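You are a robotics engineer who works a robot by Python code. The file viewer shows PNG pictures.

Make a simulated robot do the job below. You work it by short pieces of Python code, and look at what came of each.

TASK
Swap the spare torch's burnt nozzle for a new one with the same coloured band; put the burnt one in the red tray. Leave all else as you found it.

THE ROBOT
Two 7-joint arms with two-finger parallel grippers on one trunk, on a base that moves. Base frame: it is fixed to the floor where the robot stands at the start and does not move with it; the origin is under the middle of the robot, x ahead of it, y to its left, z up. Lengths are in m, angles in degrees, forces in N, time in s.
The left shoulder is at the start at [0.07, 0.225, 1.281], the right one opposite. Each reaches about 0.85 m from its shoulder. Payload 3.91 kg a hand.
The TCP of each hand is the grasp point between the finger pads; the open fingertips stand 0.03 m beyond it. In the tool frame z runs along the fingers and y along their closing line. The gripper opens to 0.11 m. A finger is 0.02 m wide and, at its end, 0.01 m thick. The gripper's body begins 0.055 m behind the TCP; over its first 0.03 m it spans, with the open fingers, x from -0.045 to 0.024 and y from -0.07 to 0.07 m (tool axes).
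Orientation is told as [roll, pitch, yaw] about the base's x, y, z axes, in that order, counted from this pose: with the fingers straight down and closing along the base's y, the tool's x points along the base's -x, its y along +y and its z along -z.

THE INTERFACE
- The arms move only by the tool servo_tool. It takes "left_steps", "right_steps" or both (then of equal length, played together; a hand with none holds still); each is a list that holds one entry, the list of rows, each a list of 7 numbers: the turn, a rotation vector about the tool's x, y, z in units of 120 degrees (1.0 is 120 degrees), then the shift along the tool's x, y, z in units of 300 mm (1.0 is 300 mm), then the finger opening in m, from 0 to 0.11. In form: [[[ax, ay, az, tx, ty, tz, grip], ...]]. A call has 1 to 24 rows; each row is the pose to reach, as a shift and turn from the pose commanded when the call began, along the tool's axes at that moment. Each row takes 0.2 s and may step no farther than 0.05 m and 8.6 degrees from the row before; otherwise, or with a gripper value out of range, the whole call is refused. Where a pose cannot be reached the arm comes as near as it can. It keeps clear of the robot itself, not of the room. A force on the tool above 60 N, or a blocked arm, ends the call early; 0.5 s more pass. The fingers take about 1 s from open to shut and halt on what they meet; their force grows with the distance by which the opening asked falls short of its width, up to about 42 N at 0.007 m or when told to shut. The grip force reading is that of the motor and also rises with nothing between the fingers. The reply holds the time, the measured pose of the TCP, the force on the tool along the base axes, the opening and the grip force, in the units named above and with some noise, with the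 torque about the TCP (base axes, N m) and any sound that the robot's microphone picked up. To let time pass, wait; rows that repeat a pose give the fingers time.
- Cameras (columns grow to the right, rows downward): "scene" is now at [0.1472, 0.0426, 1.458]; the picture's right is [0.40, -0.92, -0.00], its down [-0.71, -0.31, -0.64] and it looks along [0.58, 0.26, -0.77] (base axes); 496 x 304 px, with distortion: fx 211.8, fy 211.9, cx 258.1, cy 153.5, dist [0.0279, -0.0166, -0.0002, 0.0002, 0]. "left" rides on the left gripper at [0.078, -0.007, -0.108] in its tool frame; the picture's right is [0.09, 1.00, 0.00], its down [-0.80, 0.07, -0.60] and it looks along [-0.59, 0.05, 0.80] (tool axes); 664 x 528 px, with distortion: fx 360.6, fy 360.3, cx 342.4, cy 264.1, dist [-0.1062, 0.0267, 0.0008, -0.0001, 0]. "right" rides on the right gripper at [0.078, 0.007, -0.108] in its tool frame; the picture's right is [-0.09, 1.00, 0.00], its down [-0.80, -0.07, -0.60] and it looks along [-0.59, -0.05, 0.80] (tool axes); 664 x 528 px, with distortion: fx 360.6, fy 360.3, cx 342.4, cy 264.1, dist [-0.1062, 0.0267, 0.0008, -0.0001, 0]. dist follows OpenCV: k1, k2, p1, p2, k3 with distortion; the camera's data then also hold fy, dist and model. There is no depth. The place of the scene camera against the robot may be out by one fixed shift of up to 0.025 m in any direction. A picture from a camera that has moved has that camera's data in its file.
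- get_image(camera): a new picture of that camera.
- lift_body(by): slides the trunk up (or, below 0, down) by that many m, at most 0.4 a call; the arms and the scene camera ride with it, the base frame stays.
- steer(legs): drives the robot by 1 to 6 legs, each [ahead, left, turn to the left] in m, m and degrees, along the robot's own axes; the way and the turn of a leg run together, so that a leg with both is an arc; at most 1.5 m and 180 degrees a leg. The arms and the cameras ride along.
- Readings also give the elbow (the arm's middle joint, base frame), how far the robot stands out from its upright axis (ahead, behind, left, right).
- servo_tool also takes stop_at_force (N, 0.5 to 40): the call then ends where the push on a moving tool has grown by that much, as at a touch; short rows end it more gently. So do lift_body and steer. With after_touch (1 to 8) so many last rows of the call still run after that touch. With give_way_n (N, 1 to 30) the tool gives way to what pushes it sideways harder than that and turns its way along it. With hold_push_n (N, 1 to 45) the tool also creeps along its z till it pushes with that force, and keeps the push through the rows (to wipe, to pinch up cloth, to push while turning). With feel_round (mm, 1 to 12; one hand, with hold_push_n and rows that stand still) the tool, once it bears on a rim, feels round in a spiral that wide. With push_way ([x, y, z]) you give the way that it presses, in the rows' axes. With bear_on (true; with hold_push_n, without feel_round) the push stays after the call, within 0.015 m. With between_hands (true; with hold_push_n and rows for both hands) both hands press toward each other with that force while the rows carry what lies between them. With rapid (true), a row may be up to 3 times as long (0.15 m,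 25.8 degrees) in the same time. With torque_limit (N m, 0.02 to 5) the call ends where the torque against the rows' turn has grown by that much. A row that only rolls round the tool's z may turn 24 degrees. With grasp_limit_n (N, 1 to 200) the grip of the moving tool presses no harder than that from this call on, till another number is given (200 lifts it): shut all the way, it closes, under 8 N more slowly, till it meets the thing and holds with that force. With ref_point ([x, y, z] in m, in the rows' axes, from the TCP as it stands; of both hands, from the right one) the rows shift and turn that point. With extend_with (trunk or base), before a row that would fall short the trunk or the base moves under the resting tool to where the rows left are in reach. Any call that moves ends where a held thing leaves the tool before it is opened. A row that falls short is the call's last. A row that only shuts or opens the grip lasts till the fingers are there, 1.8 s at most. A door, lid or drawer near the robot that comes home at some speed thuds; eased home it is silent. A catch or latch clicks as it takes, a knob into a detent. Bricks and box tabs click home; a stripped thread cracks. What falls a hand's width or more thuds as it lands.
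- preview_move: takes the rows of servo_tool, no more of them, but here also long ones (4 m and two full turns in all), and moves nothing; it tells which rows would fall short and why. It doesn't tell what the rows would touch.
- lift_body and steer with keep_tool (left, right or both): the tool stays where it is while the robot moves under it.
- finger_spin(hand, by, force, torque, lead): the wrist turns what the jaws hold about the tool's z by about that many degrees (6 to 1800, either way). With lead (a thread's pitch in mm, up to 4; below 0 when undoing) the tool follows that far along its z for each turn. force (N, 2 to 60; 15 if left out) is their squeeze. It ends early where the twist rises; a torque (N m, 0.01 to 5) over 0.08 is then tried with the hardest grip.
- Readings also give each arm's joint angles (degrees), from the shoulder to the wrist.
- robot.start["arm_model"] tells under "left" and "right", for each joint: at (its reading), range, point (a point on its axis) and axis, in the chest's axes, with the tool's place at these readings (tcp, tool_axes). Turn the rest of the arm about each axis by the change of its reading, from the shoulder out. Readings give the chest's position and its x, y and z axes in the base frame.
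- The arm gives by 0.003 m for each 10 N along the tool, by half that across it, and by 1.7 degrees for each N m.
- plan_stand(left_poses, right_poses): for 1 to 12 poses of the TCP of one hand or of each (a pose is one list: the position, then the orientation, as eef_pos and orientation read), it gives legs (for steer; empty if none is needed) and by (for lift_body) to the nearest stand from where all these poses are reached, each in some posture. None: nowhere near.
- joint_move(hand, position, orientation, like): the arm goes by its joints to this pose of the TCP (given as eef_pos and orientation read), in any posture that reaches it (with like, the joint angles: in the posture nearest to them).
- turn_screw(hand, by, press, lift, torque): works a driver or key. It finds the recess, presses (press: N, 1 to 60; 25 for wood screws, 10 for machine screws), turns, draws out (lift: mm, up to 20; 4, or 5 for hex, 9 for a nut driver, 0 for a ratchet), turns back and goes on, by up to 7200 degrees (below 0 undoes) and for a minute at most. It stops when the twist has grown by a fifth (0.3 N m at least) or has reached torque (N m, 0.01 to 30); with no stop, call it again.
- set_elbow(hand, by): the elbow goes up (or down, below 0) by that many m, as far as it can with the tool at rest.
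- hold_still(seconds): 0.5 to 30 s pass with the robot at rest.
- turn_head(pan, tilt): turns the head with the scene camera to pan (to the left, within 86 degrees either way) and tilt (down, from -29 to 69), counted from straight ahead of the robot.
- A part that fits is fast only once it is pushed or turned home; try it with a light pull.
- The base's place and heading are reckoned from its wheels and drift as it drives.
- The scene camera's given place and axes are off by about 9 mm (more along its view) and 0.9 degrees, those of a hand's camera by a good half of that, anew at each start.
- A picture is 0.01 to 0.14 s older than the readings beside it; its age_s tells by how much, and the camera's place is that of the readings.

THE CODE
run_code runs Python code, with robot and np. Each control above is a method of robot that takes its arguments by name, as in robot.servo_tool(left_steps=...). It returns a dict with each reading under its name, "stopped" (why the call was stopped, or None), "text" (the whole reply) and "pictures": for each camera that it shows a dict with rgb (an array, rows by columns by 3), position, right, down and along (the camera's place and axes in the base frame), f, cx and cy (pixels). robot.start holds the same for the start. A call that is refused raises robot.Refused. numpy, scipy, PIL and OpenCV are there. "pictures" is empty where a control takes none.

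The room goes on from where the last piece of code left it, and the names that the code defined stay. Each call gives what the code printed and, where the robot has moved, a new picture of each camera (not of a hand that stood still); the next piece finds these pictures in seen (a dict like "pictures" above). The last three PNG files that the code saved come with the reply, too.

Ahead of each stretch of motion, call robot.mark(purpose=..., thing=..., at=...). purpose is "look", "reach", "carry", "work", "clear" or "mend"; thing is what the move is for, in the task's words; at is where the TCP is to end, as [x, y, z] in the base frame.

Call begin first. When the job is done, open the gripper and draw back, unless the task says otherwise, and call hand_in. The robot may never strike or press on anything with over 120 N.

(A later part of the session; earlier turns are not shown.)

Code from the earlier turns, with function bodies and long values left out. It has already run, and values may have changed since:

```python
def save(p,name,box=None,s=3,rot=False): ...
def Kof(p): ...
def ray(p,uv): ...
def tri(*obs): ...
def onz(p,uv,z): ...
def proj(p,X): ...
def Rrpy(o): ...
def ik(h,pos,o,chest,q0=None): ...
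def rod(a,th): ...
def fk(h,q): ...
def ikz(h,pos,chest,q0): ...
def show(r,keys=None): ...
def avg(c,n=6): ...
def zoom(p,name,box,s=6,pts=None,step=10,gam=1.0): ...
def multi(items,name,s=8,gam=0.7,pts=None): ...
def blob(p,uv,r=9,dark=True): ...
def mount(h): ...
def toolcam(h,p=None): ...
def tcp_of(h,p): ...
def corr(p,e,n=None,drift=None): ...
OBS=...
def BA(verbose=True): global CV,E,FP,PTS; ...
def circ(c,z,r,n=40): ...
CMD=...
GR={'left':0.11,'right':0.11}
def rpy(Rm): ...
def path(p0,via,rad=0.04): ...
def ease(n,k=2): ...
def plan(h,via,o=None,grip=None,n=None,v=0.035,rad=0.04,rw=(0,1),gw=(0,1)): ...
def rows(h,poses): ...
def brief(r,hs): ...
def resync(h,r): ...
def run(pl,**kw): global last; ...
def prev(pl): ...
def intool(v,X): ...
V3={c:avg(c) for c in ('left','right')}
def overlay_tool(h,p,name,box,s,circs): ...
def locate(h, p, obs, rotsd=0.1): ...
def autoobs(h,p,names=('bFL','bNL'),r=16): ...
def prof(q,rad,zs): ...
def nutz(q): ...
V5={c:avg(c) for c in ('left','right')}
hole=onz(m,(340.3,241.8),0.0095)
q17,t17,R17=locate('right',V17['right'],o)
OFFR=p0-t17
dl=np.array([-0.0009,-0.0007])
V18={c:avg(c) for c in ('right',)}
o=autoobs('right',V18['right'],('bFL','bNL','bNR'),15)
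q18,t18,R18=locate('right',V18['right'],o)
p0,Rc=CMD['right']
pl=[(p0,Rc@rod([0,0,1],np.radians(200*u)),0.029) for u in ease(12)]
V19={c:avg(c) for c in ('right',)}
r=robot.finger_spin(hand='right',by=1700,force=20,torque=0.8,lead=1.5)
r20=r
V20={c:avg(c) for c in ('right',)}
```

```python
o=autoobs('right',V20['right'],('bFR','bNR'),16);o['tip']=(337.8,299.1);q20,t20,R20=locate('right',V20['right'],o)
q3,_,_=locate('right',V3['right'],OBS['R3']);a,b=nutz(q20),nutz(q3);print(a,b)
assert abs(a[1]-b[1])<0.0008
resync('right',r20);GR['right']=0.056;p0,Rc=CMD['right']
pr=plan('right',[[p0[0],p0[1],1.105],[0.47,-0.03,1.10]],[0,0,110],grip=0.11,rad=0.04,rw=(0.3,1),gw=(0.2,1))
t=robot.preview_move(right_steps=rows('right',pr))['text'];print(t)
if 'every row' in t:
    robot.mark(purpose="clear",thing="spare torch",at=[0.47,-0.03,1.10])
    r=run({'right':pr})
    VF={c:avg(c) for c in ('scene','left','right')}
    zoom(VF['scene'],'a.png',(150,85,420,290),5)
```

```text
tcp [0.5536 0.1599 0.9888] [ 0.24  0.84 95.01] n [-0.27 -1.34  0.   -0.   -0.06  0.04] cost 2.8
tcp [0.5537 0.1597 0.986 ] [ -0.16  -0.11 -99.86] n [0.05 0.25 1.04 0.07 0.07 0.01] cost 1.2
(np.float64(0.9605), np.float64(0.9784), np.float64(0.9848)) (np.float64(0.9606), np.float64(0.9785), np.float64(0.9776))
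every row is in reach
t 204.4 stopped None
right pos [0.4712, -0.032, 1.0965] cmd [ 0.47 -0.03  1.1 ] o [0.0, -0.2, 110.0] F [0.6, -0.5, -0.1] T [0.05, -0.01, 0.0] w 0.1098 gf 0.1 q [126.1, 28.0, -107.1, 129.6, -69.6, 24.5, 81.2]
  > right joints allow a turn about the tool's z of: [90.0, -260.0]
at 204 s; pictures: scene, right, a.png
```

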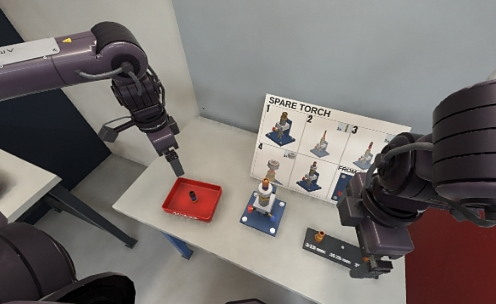

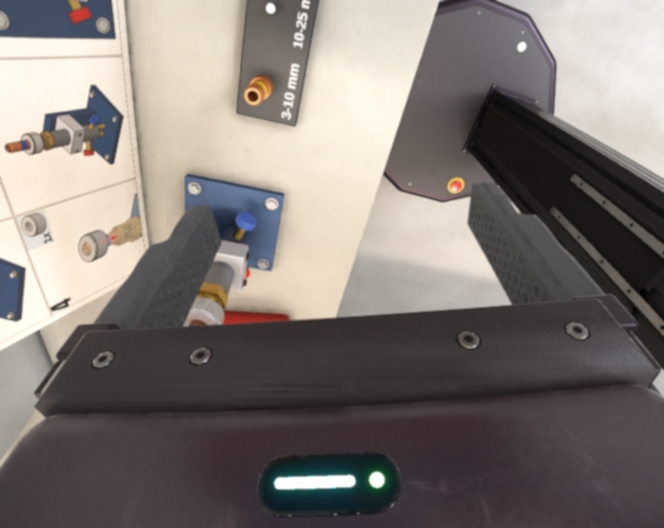

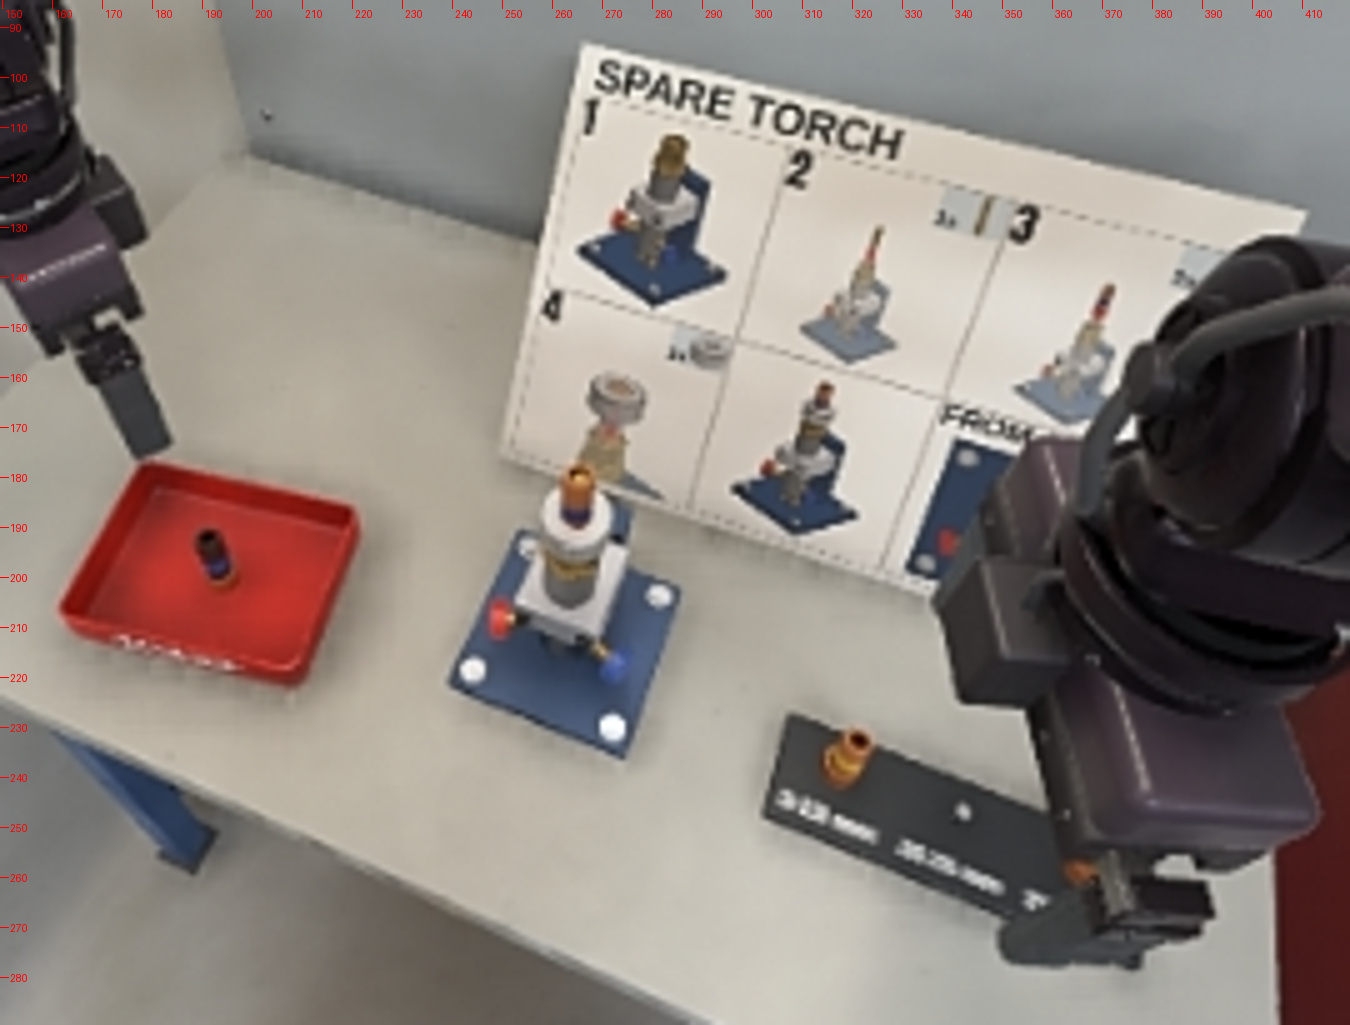

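Request:
hand_in()

```text
Handed in.
```

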